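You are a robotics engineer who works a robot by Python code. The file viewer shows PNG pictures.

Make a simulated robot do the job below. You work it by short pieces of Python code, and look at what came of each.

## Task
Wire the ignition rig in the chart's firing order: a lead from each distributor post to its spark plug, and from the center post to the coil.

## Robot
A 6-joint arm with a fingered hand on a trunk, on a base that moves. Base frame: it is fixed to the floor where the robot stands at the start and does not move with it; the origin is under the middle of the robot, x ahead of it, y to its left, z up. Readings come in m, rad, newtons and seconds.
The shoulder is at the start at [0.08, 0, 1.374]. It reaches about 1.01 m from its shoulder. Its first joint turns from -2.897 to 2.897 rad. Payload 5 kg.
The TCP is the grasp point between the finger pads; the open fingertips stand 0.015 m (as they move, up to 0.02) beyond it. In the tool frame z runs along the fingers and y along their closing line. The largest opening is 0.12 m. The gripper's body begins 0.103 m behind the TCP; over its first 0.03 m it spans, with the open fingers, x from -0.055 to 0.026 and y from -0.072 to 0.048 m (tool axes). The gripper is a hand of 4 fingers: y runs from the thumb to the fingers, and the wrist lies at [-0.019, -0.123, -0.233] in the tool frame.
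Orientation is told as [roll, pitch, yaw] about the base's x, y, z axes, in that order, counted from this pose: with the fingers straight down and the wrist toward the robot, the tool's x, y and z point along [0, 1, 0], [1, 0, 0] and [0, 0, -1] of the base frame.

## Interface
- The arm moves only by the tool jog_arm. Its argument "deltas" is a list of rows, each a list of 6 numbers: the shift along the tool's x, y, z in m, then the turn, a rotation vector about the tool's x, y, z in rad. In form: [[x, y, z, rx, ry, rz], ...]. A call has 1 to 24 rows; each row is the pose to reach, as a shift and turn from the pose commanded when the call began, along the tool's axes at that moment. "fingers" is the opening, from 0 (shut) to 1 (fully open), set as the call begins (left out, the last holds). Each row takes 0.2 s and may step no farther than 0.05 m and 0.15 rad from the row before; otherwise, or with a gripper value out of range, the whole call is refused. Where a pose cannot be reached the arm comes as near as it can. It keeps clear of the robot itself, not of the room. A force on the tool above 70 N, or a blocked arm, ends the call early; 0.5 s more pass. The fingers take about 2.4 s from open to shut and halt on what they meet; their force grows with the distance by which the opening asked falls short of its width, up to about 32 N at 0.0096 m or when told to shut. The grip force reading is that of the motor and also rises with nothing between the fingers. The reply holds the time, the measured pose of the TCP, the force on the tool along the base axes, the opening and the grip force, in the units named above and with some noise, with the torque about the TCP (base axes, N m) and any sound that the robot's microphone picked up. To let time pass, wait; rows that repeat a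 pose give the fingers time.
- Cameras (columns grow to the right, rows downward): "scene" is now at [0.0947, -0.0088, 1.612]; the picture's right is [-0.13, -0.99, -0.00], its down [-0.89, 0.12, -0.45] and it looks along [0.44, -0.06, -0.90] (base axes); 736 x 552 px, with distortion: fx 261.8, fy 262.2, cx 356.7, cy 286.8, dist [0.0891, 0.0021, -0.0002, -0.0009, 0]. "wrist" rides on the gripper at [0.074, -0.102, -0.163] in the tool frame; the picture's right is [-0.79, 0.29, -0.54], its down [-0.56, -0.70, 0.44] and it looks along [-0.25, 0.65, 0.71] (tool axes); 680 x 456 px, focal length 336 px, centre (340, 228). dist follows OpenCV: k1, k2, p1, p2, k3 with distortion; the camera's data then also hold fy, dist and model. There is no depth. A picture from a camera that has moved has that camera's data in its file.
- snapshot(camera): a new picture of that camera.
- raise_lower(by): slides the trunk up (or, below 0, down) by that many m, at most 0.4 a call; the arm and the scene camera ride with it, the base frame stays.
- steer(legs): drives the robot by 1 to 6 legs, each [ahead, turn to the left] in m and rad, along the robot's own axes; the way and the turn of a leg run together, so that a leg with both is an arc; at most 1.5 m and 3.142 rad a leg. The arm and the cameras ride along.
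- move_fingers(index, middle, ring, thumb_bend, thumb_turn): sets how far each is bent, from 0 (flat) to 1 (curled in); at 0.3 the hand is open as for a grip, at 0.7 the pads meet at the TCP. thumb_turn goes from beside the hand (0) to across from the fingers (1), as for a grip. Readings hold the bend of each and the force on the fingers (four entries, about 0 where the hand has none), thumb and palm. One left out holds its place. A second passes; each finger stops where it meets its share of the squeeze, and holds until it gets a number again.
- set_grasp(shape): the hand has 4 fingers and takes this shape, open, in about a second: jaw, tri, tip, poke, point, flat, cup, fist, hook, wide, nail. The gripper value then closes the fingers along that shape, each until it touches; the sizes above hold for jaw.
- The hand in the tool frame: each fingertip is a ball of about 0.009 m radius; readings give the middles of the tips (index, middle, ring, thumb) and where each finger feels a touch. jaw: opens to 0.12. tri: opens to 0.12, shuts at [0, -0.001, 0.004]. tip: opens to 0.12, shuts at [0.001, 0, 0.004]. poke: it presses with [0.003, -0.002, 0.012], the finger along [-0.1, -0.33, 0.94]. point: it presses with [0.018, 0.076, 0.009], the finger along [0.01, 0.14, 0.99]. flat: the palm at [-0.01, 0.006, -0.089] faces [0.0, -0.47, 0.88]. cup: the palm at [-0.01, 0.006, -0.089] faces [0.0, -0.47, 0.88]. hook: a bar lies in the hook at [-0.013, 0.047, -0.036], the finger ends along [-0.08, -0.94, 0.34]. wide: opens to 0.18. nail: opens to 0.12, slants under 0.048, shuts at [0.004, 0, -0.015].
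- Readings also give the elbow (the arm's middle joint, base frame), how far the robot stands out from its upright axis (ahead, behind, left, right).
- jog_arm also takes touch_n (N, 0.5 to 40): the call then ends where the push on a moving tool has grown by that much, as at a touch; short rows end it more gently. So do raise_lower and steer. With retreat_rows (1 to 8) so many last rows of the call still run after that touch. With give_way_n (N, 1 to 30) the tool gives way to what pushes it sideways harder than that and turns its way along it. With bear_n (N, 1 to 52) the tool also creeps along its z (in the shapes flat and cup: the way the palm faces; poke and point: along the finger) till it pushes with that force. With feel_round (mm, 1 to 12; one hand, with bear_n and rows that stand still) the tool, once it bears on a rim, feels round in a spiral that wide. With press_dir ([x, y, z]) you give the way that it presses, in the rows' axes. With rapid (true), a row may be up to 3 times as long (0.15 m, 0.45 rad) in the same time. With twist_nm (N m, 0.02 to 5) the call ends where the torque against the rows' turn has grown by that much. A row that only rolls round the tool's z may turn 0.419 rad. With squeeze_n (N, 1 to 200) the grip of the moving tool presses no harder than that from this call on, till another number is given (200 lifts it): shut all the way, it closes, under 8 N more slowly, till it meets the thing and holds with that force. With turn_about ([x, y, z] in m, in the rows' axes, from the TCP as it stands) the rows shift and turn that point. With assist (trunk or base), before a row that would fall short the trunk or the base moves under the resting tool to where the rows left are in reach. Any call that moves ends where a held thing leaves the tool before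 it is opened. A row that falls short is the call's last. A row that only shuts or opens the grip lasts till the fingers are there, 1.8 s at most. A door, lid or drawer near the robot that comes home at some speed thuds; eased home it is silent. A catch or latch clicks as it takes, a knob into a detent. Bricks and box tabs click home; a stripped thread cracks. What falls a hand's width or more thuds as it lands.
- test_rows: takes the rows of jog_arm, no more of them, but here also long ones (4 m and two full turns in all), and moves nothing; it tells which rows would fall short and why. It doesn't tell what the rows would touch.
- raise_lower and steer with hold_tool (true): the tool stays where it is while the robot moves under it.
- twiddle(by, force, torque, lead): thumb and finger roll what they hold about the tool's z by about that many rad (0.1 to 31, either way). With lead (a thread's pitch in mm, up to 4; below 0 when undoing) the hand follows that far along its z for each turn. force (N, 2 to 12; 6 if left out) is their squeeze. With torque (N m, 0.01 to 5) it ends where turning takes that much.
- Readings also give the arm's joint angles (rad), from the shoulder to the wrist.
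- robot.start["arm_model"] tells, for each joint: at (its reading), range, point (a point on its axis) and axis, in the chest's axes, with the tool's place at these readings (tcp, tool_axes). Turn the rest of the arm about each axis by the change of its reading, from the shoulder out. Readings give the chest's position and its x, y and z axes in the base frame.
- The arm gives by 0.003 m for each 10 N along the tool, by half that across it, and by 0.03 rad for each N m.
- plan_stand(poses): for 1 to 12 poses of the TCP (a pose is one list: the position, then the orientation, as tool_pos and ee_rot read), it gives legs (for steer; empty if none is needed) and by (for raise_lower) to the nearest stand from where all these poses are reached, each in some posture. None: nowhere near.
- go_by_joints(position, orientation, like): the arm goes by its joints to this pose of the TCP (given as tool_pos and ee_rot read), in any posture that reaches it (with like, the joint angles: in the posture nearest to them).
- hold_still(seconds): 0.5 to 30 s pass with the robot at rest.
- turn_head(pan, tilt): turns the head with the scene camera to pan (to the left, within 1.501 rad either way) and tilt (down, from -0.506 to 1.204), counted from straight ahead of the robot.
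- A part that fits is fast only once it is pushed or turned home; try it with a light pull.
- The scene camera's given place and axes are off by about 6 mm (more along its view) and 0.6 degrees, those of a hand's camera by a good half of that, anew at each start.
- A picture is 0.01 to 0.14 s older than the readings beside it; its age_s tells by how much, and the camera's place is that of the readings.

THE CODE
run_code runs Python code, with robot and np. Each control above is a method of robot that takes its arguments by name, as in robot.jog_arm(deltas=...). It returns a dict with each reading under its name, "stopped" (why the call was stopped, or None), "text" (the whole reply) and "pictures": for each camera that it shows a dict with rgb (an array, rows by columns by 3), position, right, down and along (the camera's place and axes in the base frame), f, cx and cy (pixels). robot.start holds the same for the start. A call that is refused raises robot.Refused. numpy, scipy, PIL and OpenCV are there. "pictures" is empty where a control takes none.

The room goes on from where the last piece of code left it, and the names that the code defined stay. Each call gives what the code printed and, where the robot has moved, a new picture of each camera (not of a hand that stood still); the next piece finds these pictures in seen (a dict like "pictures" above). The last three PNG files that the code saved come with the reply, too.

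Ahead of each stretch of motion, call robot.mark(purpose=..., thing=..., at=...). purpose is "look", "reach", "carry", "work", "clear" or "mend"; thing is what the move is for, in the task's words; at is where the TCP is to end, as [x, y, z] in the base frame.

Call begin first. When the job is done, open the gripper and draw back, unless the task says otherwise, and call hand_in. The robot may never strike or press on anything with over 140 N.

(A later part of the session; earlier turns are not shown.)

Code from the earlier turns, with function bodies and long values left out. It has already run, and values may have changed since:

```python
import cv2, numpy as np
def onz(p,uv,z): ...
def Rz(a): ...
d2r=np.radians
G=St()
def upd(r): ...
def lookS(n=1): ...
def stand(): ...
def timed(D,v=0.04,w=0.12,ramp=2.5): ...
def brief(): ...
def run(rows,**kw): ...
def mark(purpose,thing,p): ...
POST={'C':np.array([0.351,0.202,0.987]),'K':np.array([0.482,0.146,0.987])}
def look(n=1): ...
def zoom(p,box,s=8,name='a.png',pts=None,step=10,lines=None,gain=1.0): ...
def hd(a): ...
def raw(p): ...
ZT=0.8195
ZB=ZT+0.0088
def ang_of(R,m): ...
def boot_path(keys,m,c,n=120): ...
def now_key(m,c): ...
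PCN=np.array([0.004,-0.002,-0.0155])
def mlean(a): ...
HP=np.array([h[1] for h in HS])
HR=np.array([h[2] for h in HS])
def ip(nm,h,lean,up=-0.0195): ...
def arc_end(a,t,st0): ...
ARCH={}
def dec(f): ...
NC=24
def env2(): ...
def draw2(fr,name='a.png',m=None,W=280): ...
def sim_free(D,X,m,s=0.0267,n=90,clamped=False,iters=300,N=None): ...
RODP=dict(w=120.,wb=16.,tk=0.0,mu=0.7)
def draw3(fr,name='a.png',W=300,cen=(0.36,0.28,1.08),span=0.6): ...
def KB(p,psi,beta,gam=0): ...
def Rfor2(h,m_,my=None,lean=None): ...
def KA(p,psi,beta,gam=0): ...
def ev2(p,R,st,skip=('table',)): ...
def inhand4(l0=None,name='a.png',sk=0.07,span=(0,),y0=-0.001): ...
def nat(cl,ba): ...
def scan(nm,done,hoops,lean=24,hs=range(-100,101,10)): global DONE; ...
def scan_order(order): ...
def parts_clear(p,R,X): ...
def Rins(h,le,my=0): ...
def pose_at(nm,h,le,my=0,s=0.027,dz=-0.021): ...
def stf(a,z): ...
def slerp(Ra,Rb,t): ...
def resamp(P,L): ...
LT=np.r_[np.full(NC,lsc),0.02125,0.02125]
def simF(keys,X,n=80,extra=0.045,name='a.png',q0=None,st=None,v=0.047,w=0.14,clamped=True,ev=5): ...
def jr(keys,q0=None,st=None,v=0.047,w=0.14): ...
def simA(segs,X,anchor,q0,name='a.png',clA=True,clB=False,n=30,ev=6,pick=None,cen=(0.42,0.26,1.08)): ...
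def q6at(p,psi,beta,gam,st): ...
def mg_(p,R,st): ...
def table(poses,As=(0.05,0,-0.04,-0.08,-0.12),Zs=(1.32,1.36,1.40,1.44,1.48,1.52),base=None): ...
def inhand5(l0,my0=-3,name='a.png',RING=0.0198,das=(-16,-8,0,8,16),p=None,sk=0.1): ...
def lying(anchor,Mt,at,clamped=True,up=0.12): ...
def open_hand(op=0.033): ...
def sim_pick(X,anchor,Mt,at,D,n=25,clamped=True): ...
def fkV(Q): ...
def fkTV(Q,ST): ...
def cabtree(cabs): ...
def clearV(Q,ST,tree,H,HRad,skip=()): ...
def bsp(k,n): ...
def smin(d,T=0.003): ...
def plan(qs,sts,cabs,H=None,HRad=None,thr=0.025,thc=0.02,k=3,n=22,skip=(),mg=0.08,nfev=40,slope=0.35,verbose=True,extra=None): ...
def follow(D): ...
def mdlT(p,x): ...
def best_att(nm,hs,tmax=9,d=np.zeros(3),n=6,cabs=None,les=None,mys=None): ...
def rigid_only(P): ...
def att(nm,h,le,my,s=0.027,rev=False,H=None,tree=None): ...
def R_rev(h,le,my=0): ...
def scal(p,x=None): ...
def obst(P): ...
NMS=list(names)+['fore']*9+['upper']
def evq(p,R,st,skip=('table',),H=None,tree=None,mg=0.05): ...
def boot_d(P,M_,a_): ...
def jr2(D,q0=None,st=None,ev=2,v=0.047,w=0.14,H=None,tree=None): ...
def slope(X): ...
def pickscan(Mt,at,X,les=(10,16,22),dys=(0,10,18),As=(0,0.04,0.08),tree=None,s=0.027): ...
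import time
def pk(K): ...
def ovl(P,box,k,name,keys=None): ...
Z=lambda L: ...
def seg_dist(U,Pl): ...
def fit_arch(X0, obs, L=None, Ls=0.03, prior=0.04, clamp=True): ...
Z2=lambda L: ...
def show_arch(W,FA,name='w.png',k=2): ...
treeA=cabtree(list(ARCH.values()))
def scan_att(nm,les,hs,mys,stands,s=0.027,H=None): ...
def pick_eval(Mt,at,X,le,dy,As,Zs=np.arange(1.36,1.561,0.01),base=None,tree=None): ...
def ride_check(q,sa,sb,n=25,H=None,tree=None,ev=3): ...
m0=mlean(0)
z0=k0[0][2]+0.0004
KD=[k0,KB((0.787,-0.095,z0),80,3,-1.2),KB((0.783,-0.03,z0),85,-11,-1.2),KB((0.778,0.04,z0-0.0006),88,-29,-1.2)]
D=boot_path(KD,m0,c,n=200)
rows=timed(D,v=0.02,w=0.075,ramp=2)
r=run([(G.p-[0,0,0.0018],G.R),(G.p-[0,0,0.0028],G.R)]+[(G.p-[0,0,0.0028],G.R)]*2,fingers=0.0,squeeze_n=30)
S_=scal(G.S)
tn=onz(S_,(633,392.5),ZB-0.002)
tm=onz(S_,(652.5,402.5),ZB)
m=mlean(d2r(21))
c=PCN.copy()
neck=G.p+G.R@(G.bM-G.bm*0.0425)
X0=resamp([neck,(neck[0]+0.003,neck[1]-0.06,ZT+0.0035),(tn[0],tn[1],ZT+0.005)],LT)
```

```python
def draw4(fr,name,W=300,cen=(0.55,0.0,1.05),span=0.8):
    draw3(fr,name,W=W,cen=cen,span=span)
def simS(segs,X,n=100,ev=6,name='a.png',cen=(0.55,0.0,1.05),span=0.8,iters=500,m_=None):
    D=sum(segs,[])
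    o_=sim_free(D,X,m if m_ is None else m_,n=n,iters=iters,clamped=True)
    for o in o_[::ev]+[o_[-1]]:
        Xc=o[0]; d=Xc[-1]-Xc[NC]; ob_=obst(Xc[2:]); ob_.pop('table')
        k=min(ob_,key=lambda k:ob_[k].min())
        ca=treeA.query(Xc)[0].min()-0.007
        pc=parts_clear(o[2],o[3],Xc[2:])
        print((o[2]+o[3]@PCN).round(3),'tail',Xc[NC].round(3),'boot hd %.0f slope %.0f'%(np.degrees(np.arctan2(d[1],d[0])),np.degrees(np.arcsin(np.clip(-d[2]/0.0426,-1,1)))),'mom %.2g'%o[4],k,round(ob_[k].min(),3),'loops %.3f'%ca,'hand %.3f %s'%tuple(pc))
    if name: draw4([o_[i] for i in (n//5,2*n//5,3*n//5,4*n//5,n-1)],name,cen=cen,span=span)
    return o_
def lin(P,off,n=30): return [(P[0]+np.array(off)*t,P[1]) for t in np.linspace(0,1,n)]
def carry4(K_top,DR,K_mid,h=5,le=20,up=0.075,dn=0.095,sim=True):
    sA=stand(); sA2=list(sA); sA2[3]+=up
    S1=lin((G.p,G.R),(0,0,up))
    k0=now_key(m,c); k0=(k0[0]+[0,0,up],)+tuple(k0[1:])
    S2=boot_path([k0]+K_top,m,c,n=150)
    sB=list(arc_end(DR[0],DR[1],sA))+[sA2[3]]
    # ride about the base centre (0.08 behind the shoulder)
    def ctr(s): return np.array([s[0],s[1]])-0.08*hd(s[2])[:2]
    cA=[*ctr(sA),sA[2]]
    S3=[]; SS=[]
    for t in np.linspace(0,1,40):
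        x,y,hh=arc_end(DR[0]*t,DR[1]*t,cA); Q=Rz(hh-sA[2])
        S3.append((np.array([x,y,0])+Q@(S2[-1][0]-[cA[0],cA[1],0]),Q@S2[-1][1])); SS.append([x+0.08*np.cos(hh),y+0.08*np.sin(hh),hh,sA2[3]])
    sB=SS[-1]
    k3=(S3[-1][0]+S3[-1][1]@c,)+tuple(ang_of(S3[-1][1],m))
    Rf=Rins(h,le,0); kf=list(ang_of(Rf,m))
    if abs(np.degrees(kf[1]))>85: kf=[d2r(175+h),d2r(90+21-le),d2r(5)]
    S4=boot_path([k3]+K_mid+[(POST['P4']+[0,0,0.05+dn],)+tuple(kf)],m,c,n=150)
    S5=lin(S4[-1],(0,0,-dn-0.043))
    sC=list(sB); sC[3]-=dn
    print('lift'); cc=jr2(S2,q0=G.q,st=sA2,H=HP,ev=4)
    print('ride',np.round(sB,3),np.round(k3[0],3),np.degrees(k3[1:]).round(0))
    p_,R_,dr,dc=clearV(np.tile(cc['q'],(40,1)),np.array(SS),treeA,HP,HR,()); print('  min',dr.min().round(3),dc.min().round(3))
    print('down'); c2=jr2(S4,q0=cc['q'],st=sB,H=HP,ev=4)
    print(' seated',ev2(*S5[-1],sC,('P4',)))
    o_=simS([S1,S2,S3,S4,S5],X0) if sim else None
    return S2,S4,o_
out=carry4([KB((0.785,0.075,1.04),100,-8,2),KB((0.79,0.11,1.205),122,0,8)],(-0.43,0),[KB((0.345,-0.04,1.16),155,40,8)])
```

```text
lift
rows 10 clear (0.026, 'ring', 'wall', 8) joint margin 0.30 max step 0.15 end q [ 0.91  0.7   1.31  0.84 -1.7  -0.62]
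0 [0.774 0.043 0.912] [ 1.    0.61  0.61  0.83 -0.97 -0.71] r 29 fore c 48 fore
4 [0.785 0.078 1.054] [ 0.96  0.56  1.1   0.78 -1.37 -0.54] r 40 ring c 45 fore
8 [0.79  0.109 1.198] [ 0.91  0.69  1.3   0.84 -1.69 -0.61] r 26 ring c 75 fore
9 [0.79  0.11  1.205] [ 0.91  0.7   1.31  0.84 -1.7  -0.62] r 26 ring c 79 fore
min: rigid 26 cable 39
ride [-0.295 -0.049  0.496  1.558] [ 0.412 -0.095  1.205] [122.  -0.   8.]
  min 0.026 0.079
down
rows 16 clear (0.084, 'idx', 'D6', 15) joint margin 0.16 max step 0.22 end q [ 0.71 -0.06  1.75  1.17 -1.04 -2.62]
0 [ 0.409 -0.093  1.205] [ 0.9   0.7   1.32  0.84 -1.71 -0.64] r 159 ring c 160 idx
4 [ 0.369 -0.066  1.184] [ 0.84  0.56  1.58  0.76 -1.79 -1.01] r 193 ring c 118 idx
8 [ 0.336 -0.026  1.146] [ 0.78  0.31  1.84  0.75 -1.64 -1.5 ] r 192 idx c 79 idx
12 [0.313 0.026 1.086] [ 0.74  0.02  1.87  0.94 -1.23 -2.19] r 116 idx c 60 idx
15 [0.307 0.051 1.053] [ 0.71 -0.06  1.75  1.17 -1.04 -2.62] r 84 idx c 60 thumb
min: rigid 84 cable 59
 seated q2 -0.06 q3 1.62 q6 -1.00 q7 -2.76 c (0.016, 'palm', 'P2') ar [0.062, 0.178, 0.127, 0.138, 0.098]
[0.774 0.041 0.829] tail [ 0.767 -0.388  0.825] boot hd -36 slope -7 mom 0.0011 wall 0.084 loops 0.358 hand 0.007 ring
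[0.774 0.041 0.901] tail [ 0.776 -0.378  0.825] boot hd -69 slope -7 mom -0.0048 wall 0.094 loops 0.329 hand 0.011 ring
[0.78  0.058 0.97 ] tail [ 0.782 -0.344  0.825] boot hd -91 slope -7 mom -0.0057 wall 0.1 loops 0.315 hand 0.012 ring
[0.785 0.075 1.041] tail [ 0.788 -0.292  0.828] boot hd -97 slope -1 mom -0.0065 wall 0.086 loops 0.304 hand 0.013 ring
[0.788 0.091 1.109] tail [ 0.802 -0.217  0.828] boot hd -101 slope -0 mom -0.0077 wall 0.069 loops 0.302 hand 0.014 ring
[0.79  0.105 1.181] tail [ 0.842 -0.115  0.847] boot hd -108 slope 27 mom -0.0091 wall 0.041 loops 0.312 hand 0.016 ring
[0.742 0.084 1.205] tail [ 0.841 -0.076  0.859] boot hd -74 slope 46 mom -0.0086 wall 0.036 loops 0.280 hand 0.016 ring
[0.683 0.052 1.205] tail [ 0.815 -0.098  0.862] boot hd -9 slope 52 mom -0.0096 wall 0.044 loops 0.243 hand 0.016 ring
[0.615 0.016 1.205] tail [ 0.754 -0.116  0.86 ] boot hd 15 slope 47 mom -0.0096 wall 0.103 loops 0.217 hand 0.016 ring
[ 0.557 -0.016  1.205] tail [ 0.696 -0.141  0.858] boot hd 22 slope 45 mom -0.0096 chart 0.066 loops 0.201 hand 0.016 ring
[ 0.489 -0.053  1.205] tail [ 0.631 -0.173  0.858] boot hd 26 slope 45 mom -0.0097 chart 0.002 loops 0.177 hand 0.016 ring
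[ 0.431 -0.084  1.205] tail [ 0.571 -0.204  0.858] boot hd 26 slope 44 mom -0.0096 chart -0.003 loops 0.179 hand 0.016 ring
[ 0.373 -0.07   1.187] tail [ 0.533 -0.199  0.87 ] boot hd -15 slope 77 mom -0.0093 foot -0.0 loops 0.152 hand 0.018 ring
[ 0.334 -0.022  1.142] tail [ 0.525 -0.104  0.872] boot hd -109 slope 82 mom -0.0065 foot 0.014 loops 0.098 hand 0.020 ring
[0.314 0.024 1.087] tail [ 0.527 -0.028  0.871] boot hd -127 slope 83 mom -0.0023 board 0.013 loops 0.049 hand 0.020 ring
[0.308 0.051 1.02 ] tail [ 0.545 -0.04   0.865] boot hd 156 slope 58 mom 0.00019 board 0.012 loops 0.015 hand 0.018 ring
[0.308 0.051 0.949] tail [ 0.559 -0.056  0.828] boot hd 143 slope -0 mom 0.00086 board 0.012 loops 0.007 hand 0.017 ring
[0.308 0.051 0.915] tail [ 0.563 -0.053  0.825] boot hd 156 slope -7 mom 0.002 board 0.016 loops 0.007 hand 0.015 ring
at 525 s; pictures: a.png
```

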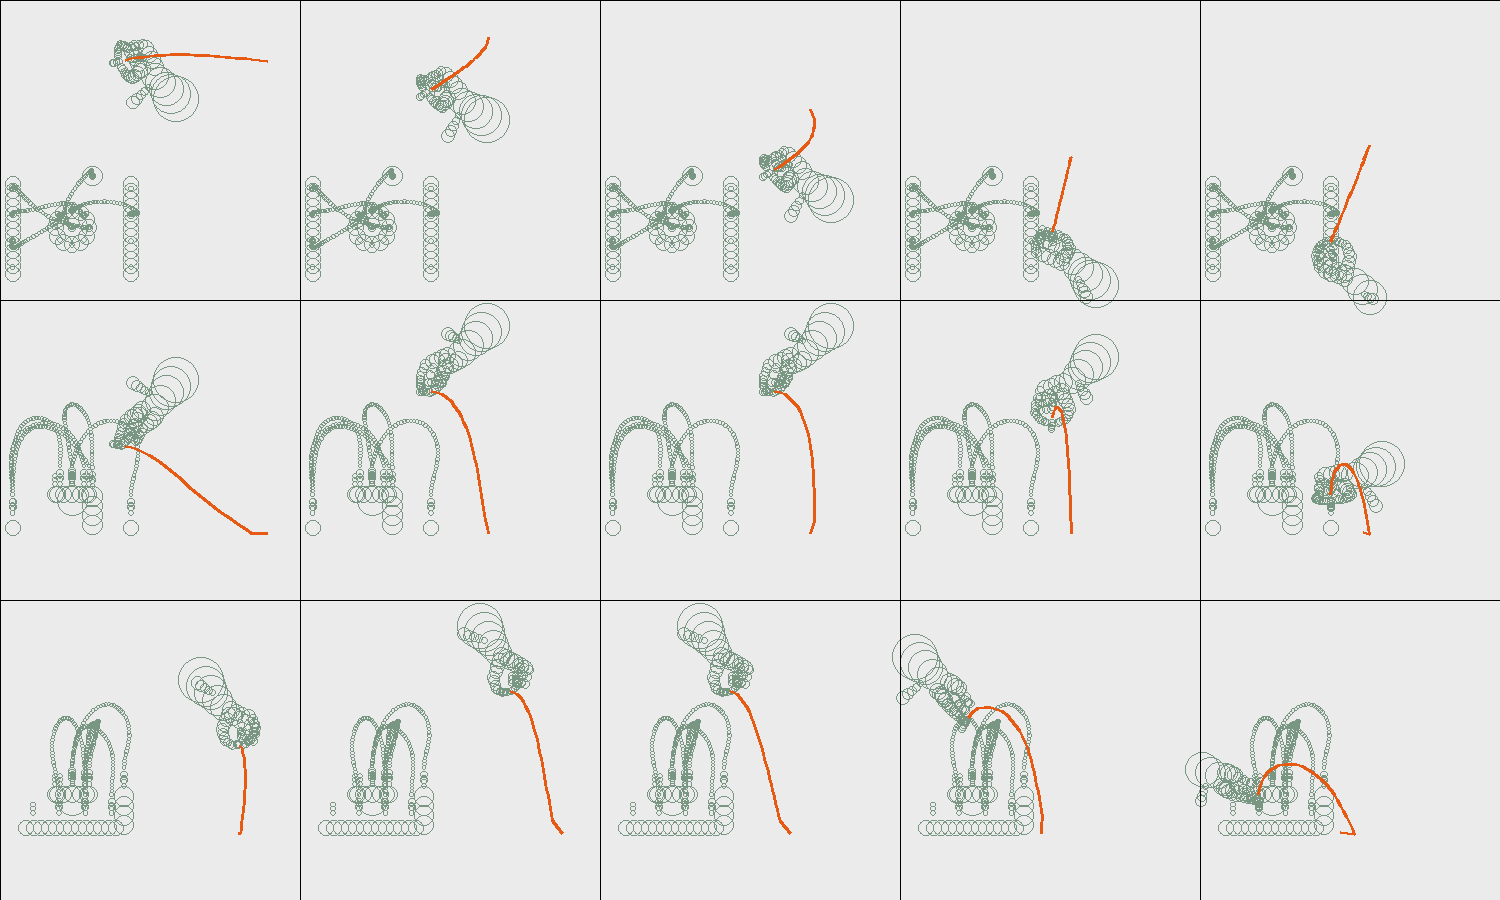

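```python
t0=time.time()
out=carry4([KB((0.783,0.10,1.02),97,-15,2),KB((0.785,0.19,1.145),122,-18,10)],(-0.46,0.10),[KB((0.335,0.012,1.10),168,30,8)],dn=0.06)
print(time.time()-t0)
```

```text
lift
rows 9 clear (0.024, 'ring', 'wall', 8) joint margin 0.42 max step 0.14 end q [ 0.84  0.64  1.1   1.03 -1.58 -0.56]
0 [0.774 0.045 0.913] [ 1.    0.61  0.61  0.84 -0.97 -0.71] r 28 fore c 48 fore
4 [0.784 0.12  1.052] [ 0.93  0.54  1.07  0.89 -1.35 -0.49] r 42 ring c 39 fore
8 [0.785 0.19  1.145] [ 0.84  0.64  1.1   1.03 -1.58 -0.56] r 24 ring c 60 fore
min: rigid 24 cable 36
ride [-0.314 -0.076  0.596  1.558] [0.381 0.028 1.145] [128. -18.  10.]
  min 0.024 0.025
down
rows 19 clear (0.077, 'idx', 'D6', 18) joint margin 0.21 max step 0.20 end q [ 0.74 -0.01  1.59  1.22 -0.94 -2.71]
0 [0.38  0.027 1.145] [ 0.84  0.65  1.09  1.02 -1.6  -0.59] r 158 palm c 31 idx
4 [0.359 0.016 1.13 ] [ 0.81  0.68  1.11  0.89 -1.75 -0.97] r 161 idx c 33 idx
8 [0.338 0.012 1.105] [ 0.78  0.53  1.38  0.79 -1.75 -1.39] r 139 idx c 35 ring
12 [0.321 0.021 1.069] [ 0.77  0.26  1.66  0.81 -1.48 -1.84] r 113 idx c 50 ring
16 [0.309 0.045 1.027] [ 0.76  0.02  1.64  1.1  -1.03 -2.52] r 83 idx c 56 thumb
18 [0.307 0.051 1.019] [ 0.74 -0.01  1.59  1.22 -0.94 -2.71] r 77 idx c 58 thumb
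min: rigid 77 cable 31
 seated q2 0.01 q3 1.44 q6 -0.90 q7 -2.86 c (0.016, 'palm', 'P2') ar [0.062, 0.178, 0.127, 0.138, 0.098]
[0.774 0.041 0.829] tail [ 0.767 -0.388  0.825] boot hd -36 slope -7 mom 0.0011 wall 0.084 loops 0.358 hand 0.007 ring
[0.774 0.041 0.899] tail [ 0.775 -0.379  0.825] boot hd -67 slope -7 mom -0.0047 wall 0.094 loops 0.329 hand 0.011 ring
[0.779 0.067 0.96 ] tail [ 0.781 -0.339  0.825] boot hd -90 slope -7 mom -0.0051 wall 0.104 loops 0.312 hand 0.011 ring
[0.783 0.099 1.018] tail [ 0.785 -0.282  0.825] boot hd -94 slope -7 mom -0.0055 wall 0.093 loops 0.299 hand 0.012 ring
[0.784 0.135 1.074] tail [ 0.794 -0.212  0.828] boot hd -98 slope -0 mom -0.0061 wall 0.08 loops 0.289 hand 0.012 ring
[0.785 0.175 1.127] tail [ 0.813 -0.118  0.828] boot hd -101 slope -0 mom -0.0068 wall 0.059 loops 0.291 hand 0.013 ring
[0.743 0.175 1.145] tail [ 0.83  -0.08   0.825] boot hd -118 slope -7 mom -0.0054 wall 0.055 loops 0.252 hand 0.013 ring
[0.669 0.148 1.145] tail [ 0.825 -0.078  0.826] boot hd -106 slope -6 mom -0.0063 wall 0.06 loops 0.181 hand 0.013 ring
[0.607 0.124 1.145] tail [ 0.796 -0.079  0.828] boot hd -40 slope -0 mom -0.0072 wall 0.057 loops 0.127 hand 0.013 ring
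[0.545 0.099 1.145] tail [ 0.761 -0.071  0.828] boot hd -23 slope -0 mom -0.0073 wall 0.085 loops 0.092 hand 0.013 ring
[0.483 0.073 1.145] tail [ 0.716 -0.068  0.828] boot hd -10 slope 0 mom -0.0076 foot 0.107 loops 0.081 hand 0.013 ring
[0.422 0.046 1.145] tail [ 0.664 -0.072  0.828] boot hd -1 slope 0 mom -0.0077 foot 0.069 loops 0.042 hand 0.014 ring
[0.373 0.022 1.141] tail [ 0.624 -0.08   0.828] boot hd 6 slope -0 mom -0.0077 foot 0.046 loops 0.047 hand 0.014 ring
[0.345 0.012 1.114] tail [ 0.609 -0.066  0.831] boot hd -13 slope 4 mom -0.0087 foot 0.056 loops 0.047 hand 0.016 ring
[0.322 0.02  1.072] tail [ 0.59  -0.043  0.848] boot hd -30 slope 27 mom -0.0062 foot 0.062 loops 0.031 hand 0.018 ring
[0.308 0.051 1.015] tail [ 0.559 -0.032  0.86 ] boot hd -17 slope 49 mom -0.00048 board 0.051 loops 0.009 hand 0.019 ring
[0.308 0.051 0.947] tail [ 0.561 -0.074  0.828] boot hd 55 slope -0 mom 0.00027 foot 0.049 loops 0.011 hand 0.017 ring
[0.308 0.051 0.915] tail [ 0.579 -0.079  0.828] boot hd 99 slope -0 mom 0.0006 foot 0.044 loops 0.015 hand 0.016 ring
52.599464893341064
at 525 s; pictures: a.png
```

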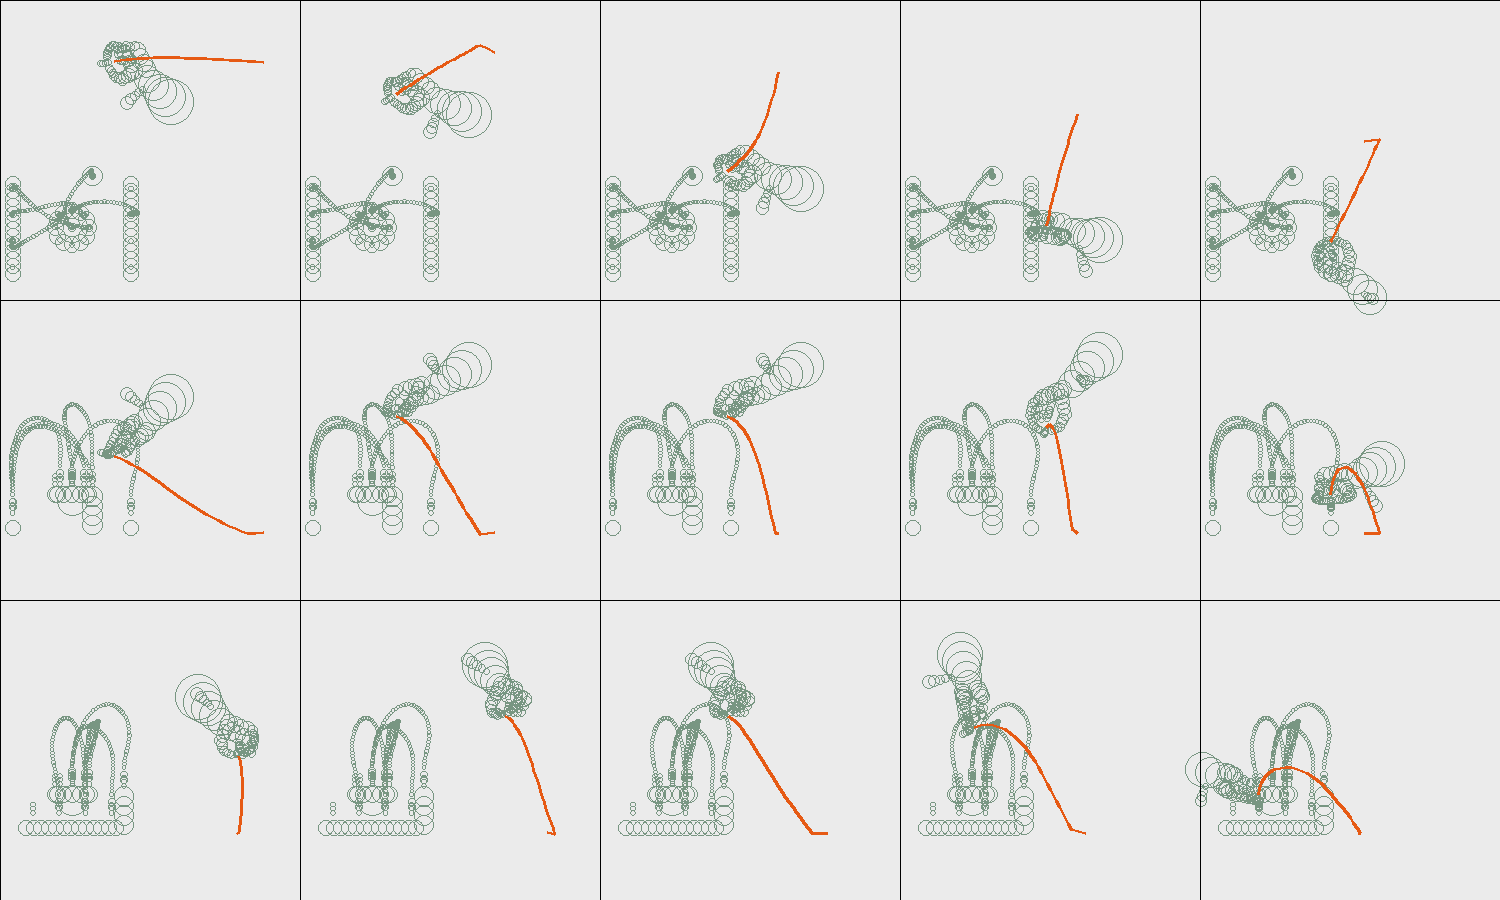

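```python
def carry4(K_top,DR,K_end,up=0.04,sim=True,n=100,X=None):
    sA=stand(); sA2=list(sA); sA2[3]+=up
    S1=lin((G.p,G.R),(0,0,up))
    k0=now_key(m,c); k0=(k0[0]+[0,0,up],)+tuple(k0[1:])
    S2=boot_path([k0]+K_top,m,c,n=150)
    S3,SS=ride(S2[-1],sA2,DR); sB=SS[-1]
    k3=(S3[-1][0]+S3[-1][1]@c,)+tuple(ang_of(S3[-1][1],m))
    S4=boot_path([k3]+K_end,m,c,n=150)
    S5=lin(S4[-1],(0,0,-0.04))
    print('lift'); cc=jr2(S2,q0=G.q,st=sA2,H=HP,ev=4)
    print('ride',np.round(sB,3),np.round(k3[0],3),np.degrees(k3[1:]).round(0))
    p_,R_,dr,dc=clearV(np.tile(cc['q'],(40,1)),np.array(SS),treeA,HP,HR,()); print('  min',dr.min().round(3),dc.min().round(3))
    print('down'); c2=jr2(S4,q0=cc['q'],st=sB,H=HP,ev=3)
    print(' seated',ev2(*S5[-1],sB,('P4',)))
    o_=simS([S1,S2,S3,S4,S5],X0,n=n,ev=5) if sim else None
    return S2,S4,o_
def ride(P,sA,DR,n=40):
    cA=[*(np.array(sA[:2])-0.08*hd(sA[2])[:2]),sA[2]]
    S3=[]; SS=[]
    for t in np.linspace(0,1,n):
        x,y,hh=arc_end(DR[0]*t,DR[1]*t,cA); Q=Rz(hh-sA[2])
        S3.append((np.array([x,y,0])+Q@(P[0]-[cA[0],cA[1],0]),Q@P[1])); SS.append([x+0.08*np.cos(hh),y+0.08*np.sin(hh),hh,sA[3]])
    return S3,SS
KE=[KB((0.348,0.003,1.085),150,-12,8),KB((0.316,0.012,1.01),170,15,6),KB((0.304,0.038,0.968),176,55,5),KB((0.3075,0.051,0.955),177,85,5)]
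out=carry4([KB((0.783,0.10,1.01),97,-15,2),KB((0.785,0.185,1.135),124,-18,10)],(-0.45,0.10),KE)
```

```text
lift
rows 10 clear (0.021, 'fore', 'chart', 0) joint margin 0.37 max step 0.15 end q [ 0.85  0.68  1.11  1.04 -1.64 -0.55]
0 [0.774 0.044 0.878] [ 1.    0.61  0.62  0.84 -0.97 -0.71] r 25 fore c 15 fore
4 [0.783 0.104 1.017] [ 0.95  0.53  1.11  0.86 -1.34 -0.45] r 46 idx c 3 fore
8 [0.785 0.181 1.131] [ 0.86  0.67  1.12  1.03 -1.63 -0.54] r 24 ring c 33 fore
9 [0.785 0.185 1.135] [ 0.85  0.68  1.11  1.04 -1.64 -0.55] r 23 ring c 36 fore
min: rigid 23 cable 1
ride [-0.305 -0.071  0.596  1.523] [0.39  0.028 1.135] [130. -18.  10.]
  min 0.023 0.02
down
rows 19 clear (0.038, 'idx', 'P4', 17) joint margin 0.16 max step 0.18 end q [ 0.74 -0.02  1.57  1.14 -0.92 -2.59]
0 [0.386 0.026 1.132] [ 0.85  0.69  1.08  1.04 -1.66 -0.58] r 145 palm c 20 idx
3 [0.349 0.003 1.087] [ 0.85  0.76  0.86  0.95 -1.82 -0.95] r 137 idx c 17 idx
6 [0.324 0.008 1.032] [ 0.8   0.66  1.    0.8  -1.83 -1.29] r 94 idx c -2 ring
9 [0.311 0.018 0.995] [ 0.77  0.44  1.33  0.75 -1.71 -1.55] r 72 idx c 17 palm
12 [0.304 0.035 0.972] [ 0.75  0.22  1.56  0.77 -1.44 -1.83] r 55 idx c 46 ring
15 [0.305 0.046 0.959] [ 0.74  0.04  1.62  0.93 -1.1  -2.24] r 41 idx c 61 thumb
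18 [0.307 0.051 0.955] [ 0.74 -0.02  1.57  1.14 -0.92 -2.59] r 38 idx c 58 thumb
min: rigid 38 cable -2
 seated q2 -0.00 q3 1.43 q6 -0.87 q7 -2.73 c (0.024, 'palm', 'P2') ar [0.063, 0.174, 0.122, 0.135, 0.094]
[0.774 0.041 0.829] tail [ 0.767 -0.388  0.825] boot hd -36 slope -7 mom 0.0011 wall 0.084 loops 0.358 hand 0.007 ring
[0.775 0.046 0.884] tail [ 0.776 -0.377  0.825] boot hd -71 slope -7 mom -0.0042 wall 0.095 loops 0.334 hand 0.010 ring
[0.779 0.065 0.935] tail [ 0.781 -0.347  0.825] boot hd -89 slope -7 mom -0.0048 wall 0.104 loops 0.317 hand 0.011 ring
[0.782 0.087 0.985] tail [ 0.783 -0.309  0.825] boot hd -92 slope -7 mom -0.0052 wall 0.097 loops 0.307 hand 0.011 ring
[0.784 0.113 1.033] tail [ 0.787 -0.259  0.826] boot hd -96 slope -7 mom -0.0056 wall 0.088 loops 0.295 hand 0.012 ring
[0.784 0.141 1.078] tail [ 0.797 -0.2    0.828] boot hd -99 slope -0 mom -0.0059 wall 0.075 loops 0.289 hand 0.012 ring
[0.785 0.174 1.122] tail [ 0.815 -0.123  0.828] boot hd -102 slope -0 mom -0.0067 wall 0.056 loops 0.291 hand 0.013 ring
[0.744 0.171 1.135] tail [ 0.826 -0.099  0.825] boot hd -115 slope -7 mom -0.0056 wall 0.059 loops 0.252 hand 0.013 ring
[0.692 0.152 1.135] tail [ 0.828 -0.099  0.825] boot hd -119 slope -7 mom -0.0053 wall 0.057 loops 0.202 hand 0.013 ring
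[0.641 0.133 1.135] tail [ 0.817 -0.096  0.827] boot hd -90 slope -4 mom -0.0062 wall 0.067 loops 0.155 hand 0.013 ring
[0.591 0.114 1.135] tail [ 0.792 -0.097  0.828] boot hd -41 slope 0 mom -0.0074 wall 0.061 loops 0.115 hand 0.013 ring
[0.54  0.093 1.135] tail [ 0.764 -0.089  0.828] boot hd -27 slope -0 mom -0.0069 wall 0.083 loops 0.091 hand 0.013 ring
[0.49  0.072 1.135] tail [ 0.731 -0.084  0.828] boot hd -16 slope -0 mom -0.0073 foot 0.109 loops 0.087 hand 0.013 ring
[0.44  0.05  1.135] tail [ 0.691 -0.083  0.828] boot hd -6 slope -0 mom -0.0071 foot 0.077 loops 0.049 hand 0.013 ring
[0.39  0.028 1.135] tail [ 0.648 -0.085  0.828] boot hd 2 slope -0 mom -0.0072 foot 0.049 loops 0.038 hand 0.013 ring
[0.358 0.006 1.099] tail [ 0.655 -0.101  0.825] boot hd 49 slope -8 mom -0.0038 foot 0.036 loops 0.041 hand 0.012 ring
[0.332 0.005 1.053] tail [ 0.669 -0.106  0.825] boot hd 90 slope -8 mom -0.0038 foot 0.042 loops 0.036 hand 0.013 ring
[0.313 0.015 1.002] tail [ 0.663 -0.105  0.825] boot hd 74 slope -7 mom -0.006 foot 0.044 loops 0.025 hand 0.014 ring
[0.304 0.036 0.97 ] tail [ 0.641 -0.07   0.828] boot hd -29 slope -0 mom -0.0061 foot 0.062 loops 0.005 hand 0.017 ring
[0.307 0.05  0.955] tail [ 0.597 -0.054  0.83 ] boot hd -21 slope 3 mom -0.0023 foot 0.06 loops 0.001 hand 0.018 ring
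[0.308 0.051 0.915] tail [ 0.598 -0.053  0.825] boot hd -25 slope -7 mom 0.00026 P6 0.051 loops 0.002 hand 0.016 ring
at 525 s; pictures: a.png
```

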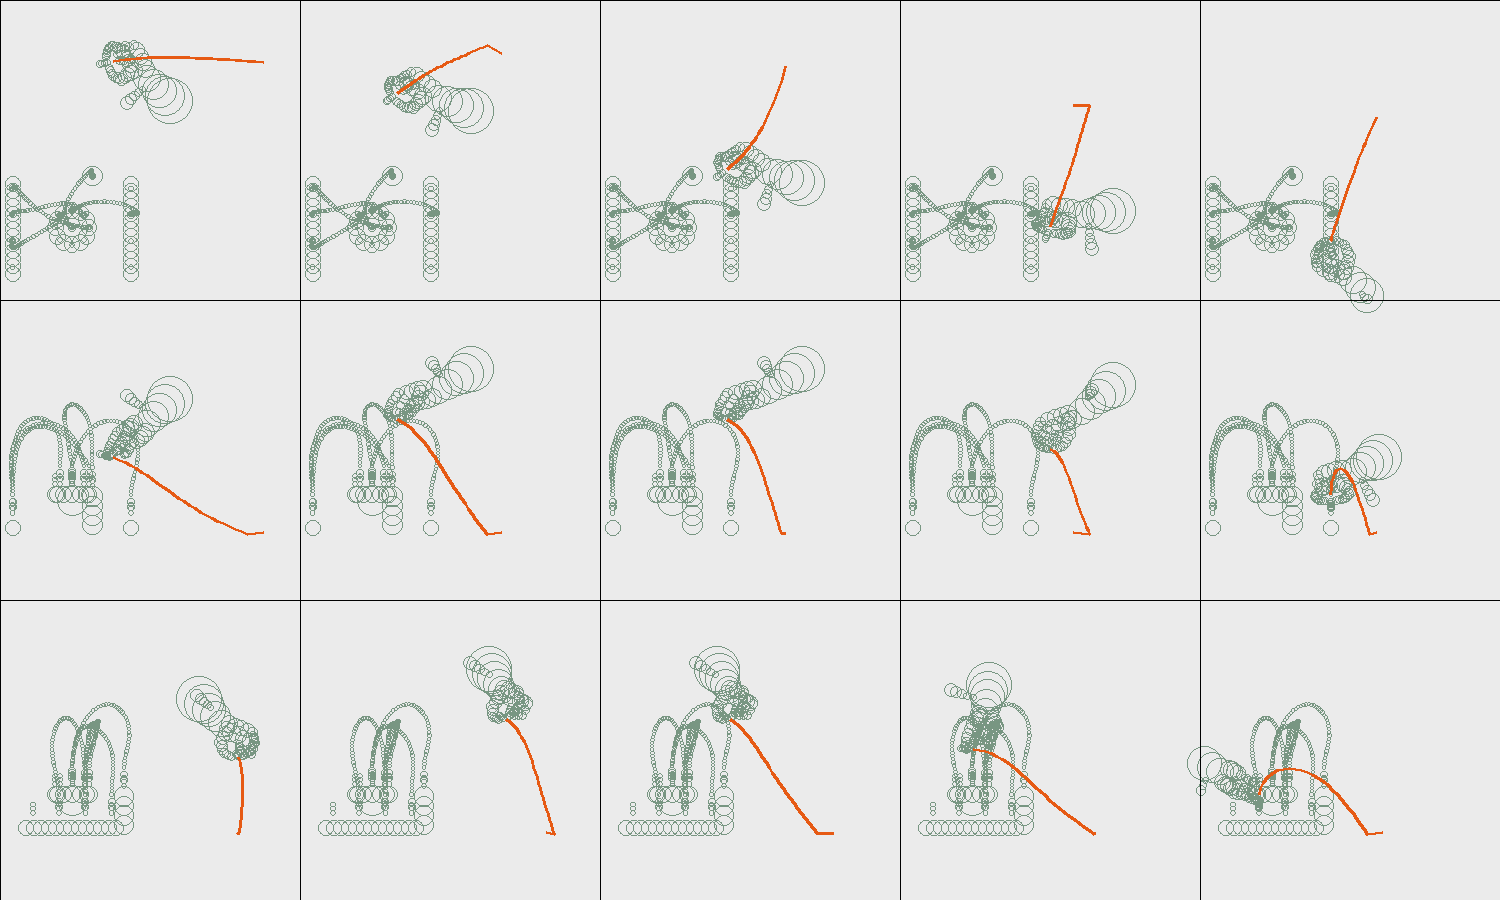

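```python
mark('carry','lead to spark plug 4',ip('P4',5,22,0.02)[0])
r=upd(robot.raise_lower(by=0.04)); brief(); print(r['finger forces'],stand())
look(2); inhand5(23,-6)
```

```text
t 526.4 p [0.7756 0.0466 0.8519] F [-0.3  0.4 -0.6] w 0.0058 grip 29.6 stop None {'touch': [[0.0067, 0.0057, -0.0098], None, None, [0.0074, -0.0103, -0.0108]]}
[25.9, 0.1, 0.1, 0.1, 24.8, 0.0] (np.float64(0.08482964058522577), np.float64(0.1562581904355142), np.float64(0.4961339491012148), np.float64(1.522))
in hand: lean 20.4 m_y -6.2 s 0.0267 off -0.0012 y 0.0002 r 0.0088 ring 0.0194 n 30 8 M [ 0.0292 -0.0057 -0.0067] [(-23.9, [20.0, -6.0]), (-23.9, [20.0, -6.0]), (-23.9, [20.0, -6.0]), (-23.9, [20.0, -6.0]), (-23.9, [20.0, -6.0]), (-23.9, [20.0, -6.0])]
at 527 s; pictures: scene, wrist, a.png
```

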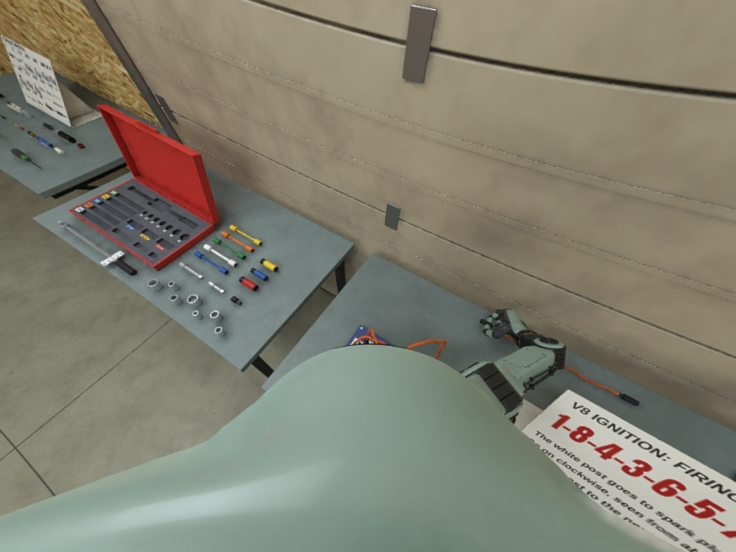

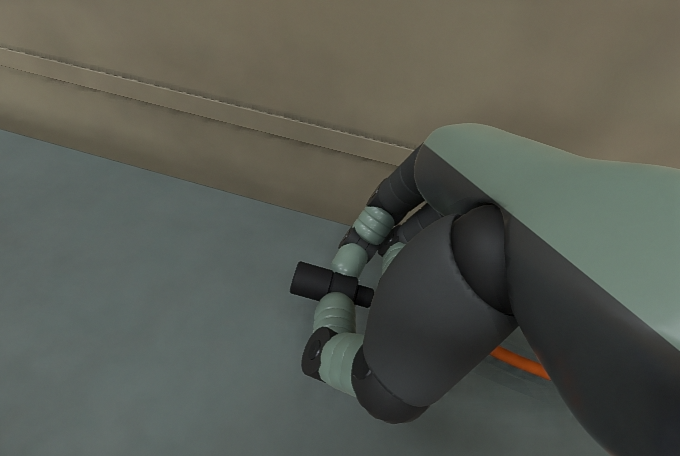

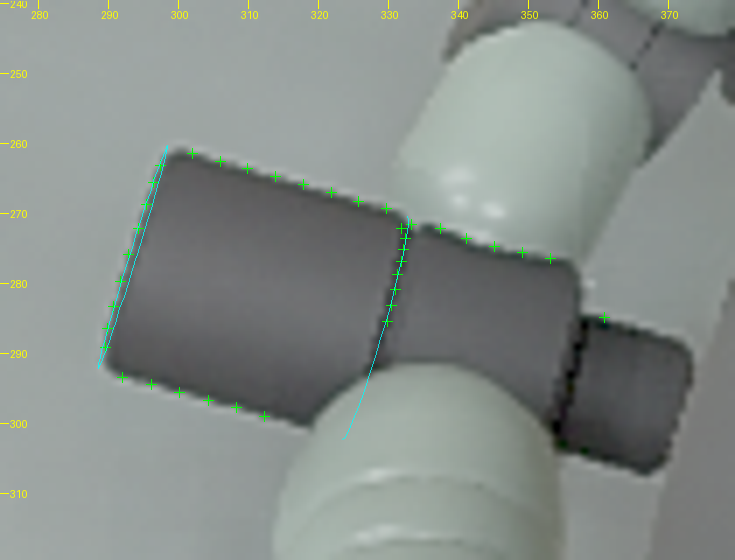

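```python
m=mlean(d2r(20))
k0=now_key(m,c)
S2=boot_path([k0,KB((0.781,0.105,1.01),97,-17,2),KB((0.776,0.195,1.135),119,-21,10)],m,c,n=200)
cc=jr2(S2,v=0.038,w=0.12,H=HP,ev=3)
rows=timed(S2,v=0.038,w=0.12,ramp=2)
r=run(rows); print(r['finger forces'])
look(2); inhand5(17,-6)
lookS(2); S_=scal(G.S); zoom(G.S,(440,250,640,400),5,'s.png')
```

```text
rows 11 clear (0.021, 'fore', 'chart', 0) joint margin 0.40 max step 0.14 end q [ 0.85  0.59  1.25  1.04 -1.6  -0.42]
0 [0.775 0.043 0.875] [ 1.    0.61  0.61  0.84 -0.97 -0.71] r 26 fore c 15 fore
3 [0.78  0.079 0.961] [ 0.97  0.53  0.97  0.84 -1.22 -0.51] r 48 fore c -2 fore
6 [0.78  0.134 1.056] [ 0.92  0.52  1.2   0.91 -1.43 -0.4 ] r 44 ring c 4 fore
9 [0.776 0.191 1.13 ] [ 0.86  0.59  1.25  1.03 -1.59 -0.42] r 36 ring c 10 fore
10 [0.776 0.195 1.135] [ 0.85  0.59  1.25  1.04 -1.6  -0.42] r 36 ring c 11 fore
min: rigid 26 cable -2
t 529.3 p [0.7749 0.2046 1.1222] F [ 0.3 -0.4  0. ] w 0.0058 grip 30.0 stop None {'touch': [[0.0068, 0.0056, -0.0114], None, None, [0.0066, -0.0092, -0.0123]]}
[26.0, 0.0, 0.0, 0.0, 24.7, 0.0]
in hand: lean 18.5 m_y -6.2 s 0.0268 off -0.0015 y 0.0002 r 0.0088 ring 0.0192 n 30 9 M [ 0.0297 -0.0057 -0.0079] [(-25.3, [18.0, -6.0]), (-25.3, [18.0, -6.0]), (-25.2, [18.0, -6.0]), (-25.2, [18.0, -6.0]), (-25.2, [19.0, -6.0]), (-25.2, [18.0, -6.0])]
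at 529 s; pictures: scene, wrist, a.png, s.png
```

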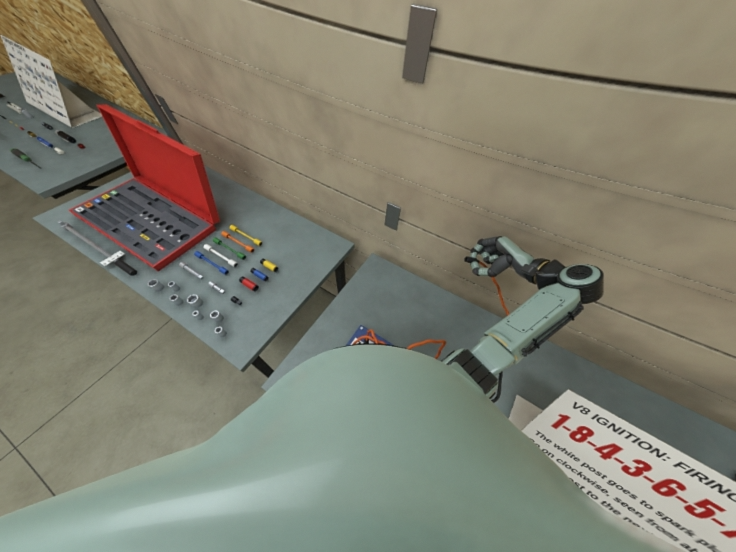

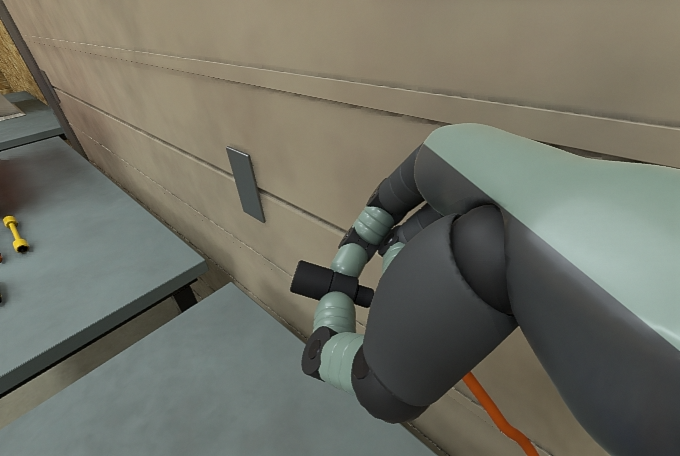

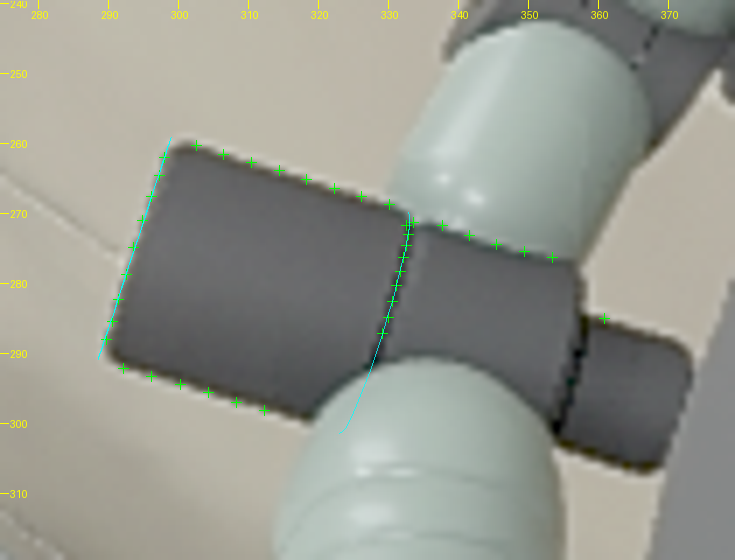

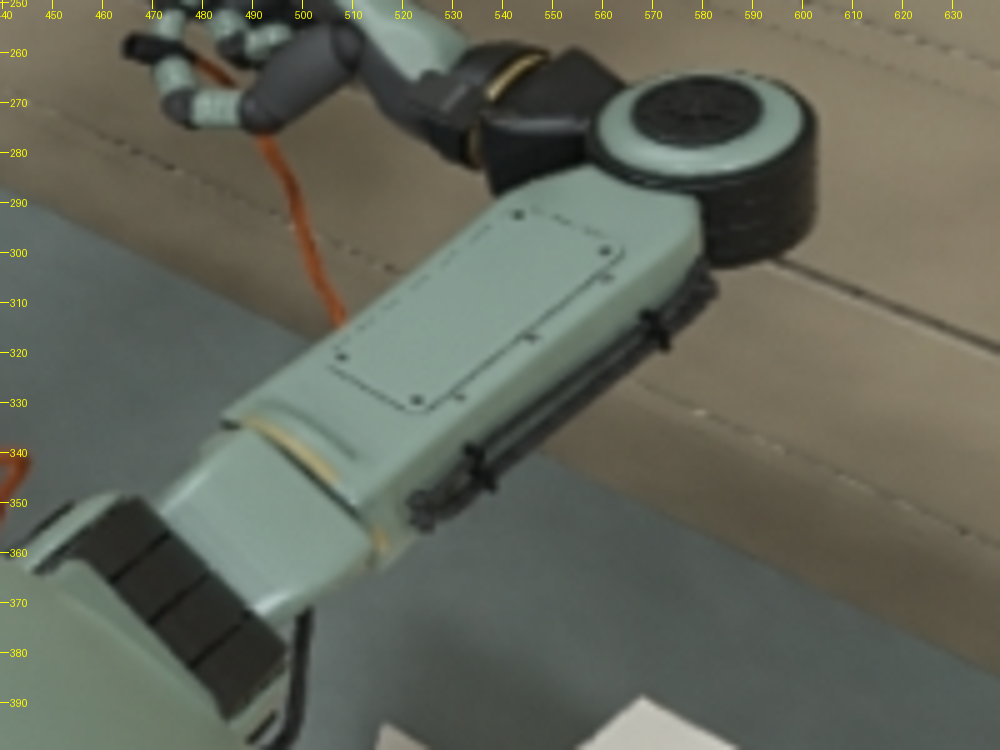

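```python
for DR in ((-0.45,0.10),(-0.46,0.11)):
    S3,SS=ride((G.p,G.R),stand(),DR)
    p_,R_,dr,dc=clearV(np.tile(G.q,(40,1)),np.array(SS),treeA,HP,HR,())
    print(DR,np.round(SS[-1],3),(S3[-1][0]+S3[-1][1]@c).round(3),'min',dr.min().round(3),dc.min().round(3),NMS[dc.min(0).argmin()],dc.min(1).argmin())
sB=SS[-1]
scan_att('P4',(14,18,22,25),(-15,-5,5,15),(-8,-5),[sB,sB[:3]+[1.49],sB[:3]+[1.46]])
```

```text
(-0.45, 0.1) [-0.305 -0.071  0.596  1.525] [0.379 0.037 1.135] min 0.038 0.013 thumb 34
(-0.46, 0.11) [-0.313 -0.077  0.606  1.525] [0.37  0.037 1.135] min 0.038 0.011 thumb 34
14 -15 -5 rigid 10.3 P2 thumb cab 56.2 idx 13  -  9
14 -5 -5 rigid 12.4 P2 palm cab 58.6 idx  -  - 10
14 5 -5 rigid 9.9 P2 palm cab 59.4 thumb  -  -  6
14 15 -8 rigid 7.9 P2 palm cab 57.1 thumb  -  -  2
18 -15 -5 rigid 13.8 P2 thumb cab 56.2 idx  - 11 10
18 -5 -5 rigid 16.9 P2 palm cab 58.6 idx  - 14 13
18 5 -5 rigid 14.3 P2 palm cab 59.4 thumb  -  8 20
18 15 -5 rigid 11.8 P2 palm cab 56.7 thumb  -  3 13
22 -15 -5 rigid 17.1 P2 thumb cab 56.2 idx 14 12 11
22 -5 -5 rigid 21.5 P2 palm cab 58.6 idx 14 16 14
22 5 -5 rigid 18.9 P2 palm cab 59.4 thumb  8 22 20
22 15 -5 rigid 16.7 P2 palm cab 56.7 thumb  2 14 24
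25 -15 -5 rigid 19.7 P2 thumb cab 56.2 idx 15 12 11
25 -5 -5 rigid 25.2 P2 palm cab 58.6 idx 18 16 15
25 5 -5 rigid 22.4 P2 palm cab 59.4 thumb 18 22 21
25 15 -5 rigid 19.8 P2 idx cab 56.7 thumb 10 22 29
at 529 s; pictures: none, as the robot has not moved
```

```python
r=upd(robot.steer(legs=[[-0.455,0.09]])); brief(); print(stand(), r['finger forces'])
look(2); inhand5(17,-6)
lookS(3); S_=scal(G.S); zoom(G.S,(400,220,600,380),5,'s.png')
```

```text
t 532.1 p [0.3755 0.0326 1.1232] F [-1.2 -0.3  0.6] w 0.0058 grip 30.4 stop None {'touch': [[0.0055, 0.0057, -0.0104], None, None, [0.0076, -0.0093, -0.0123]]}
(np.float64(-0.3075557328712266), np.float64(-0.08044620051961872), np.float64(0.589389324906303), np.float64(1.5243)) [26.2, 0.0, 0.0, 0.0, 24.7, 0.0]
in hand: lean 18.4 m_y -6.2 s 0.0269 off -0.0015 y 0.0002 r 0.0088 ring 0.0192 n 30 9 M [ 0.0297 -0.0057 -0.0079] [(-25.1, [18.0, -6.0]), (-25.1, [19.0, -6.0]), (-25.1, [19.0, -6.0]), (-25.0, [18.0, -6.0]), (-25.0, [18.0, -6.0]), (-25.0, [18.0, -6.0])]
at 532 s; pictures: scene, wrist, a.png, s.png
```

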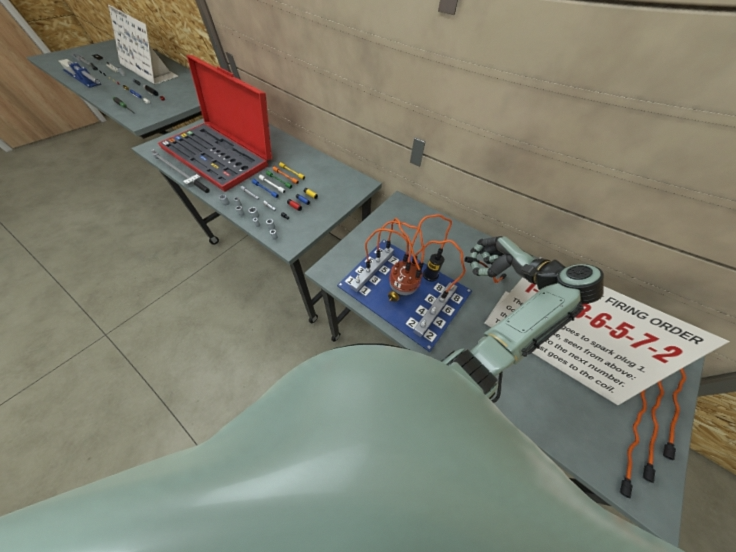

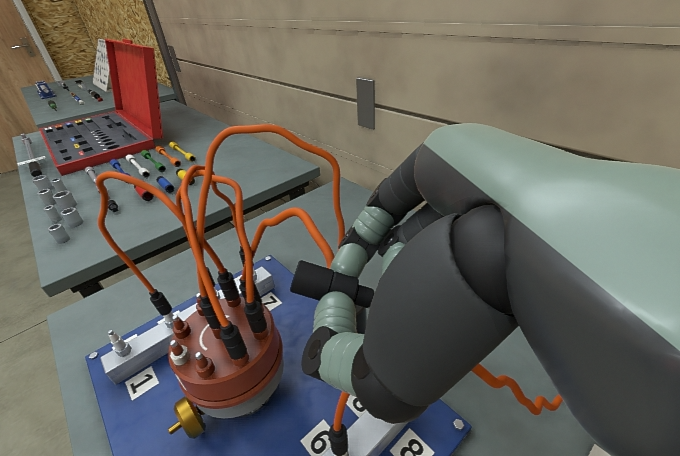

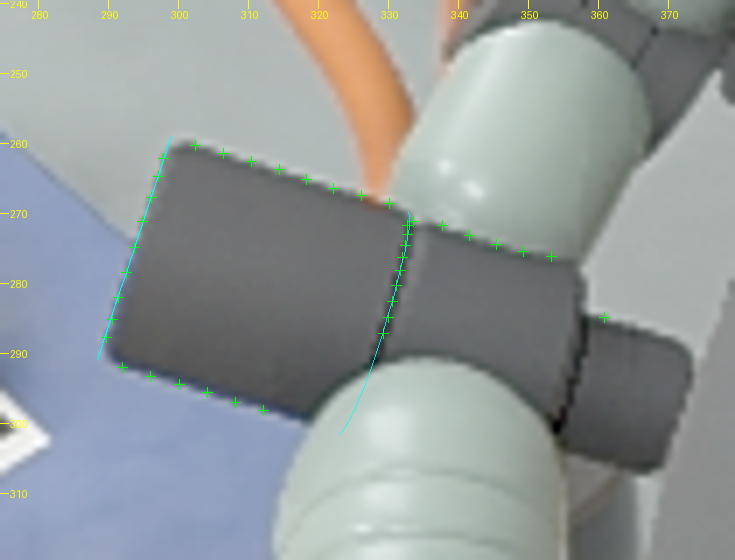

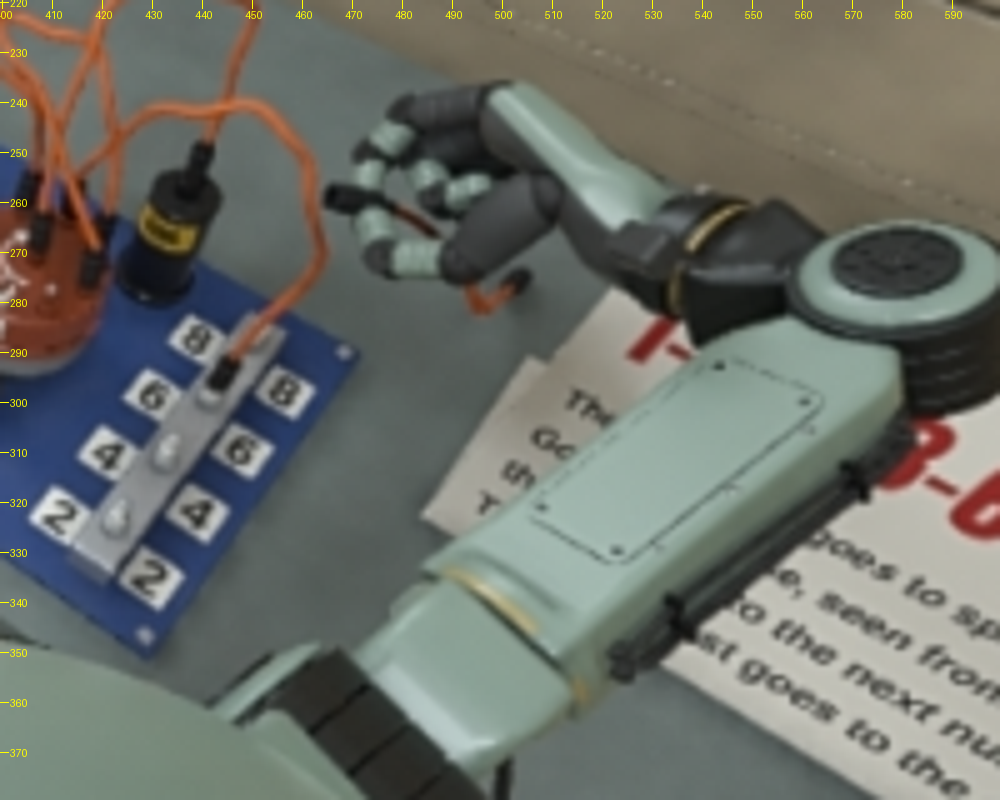

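```python
print(onz(S_,(501.5,278),ZB),onz(S_,(504.5,274.5),ZB))
W_r=dict(raw(G.W)); S_r=S_
show_arch(W_r,ARCH,k=2)
m=mlean(d2r(18.4))
k0=now_key(m,c); print(np.round(k0[0],3),np.degrees(k0[1:]))
Rf=Rfor2(0,G.bm,-5,24); kf=ang_of(Rf,m); print(np.degrees(kf))
```

```text
[ 0.66   -0.0877  0.8283] [ 0.6852 -0.0897  0.8283]
[0.38  0.025 1.136] [124.7827 -22.6094  10.1637]
[136.1444  82.498   41.878 ]
at 532 s; pictures: w.png
```

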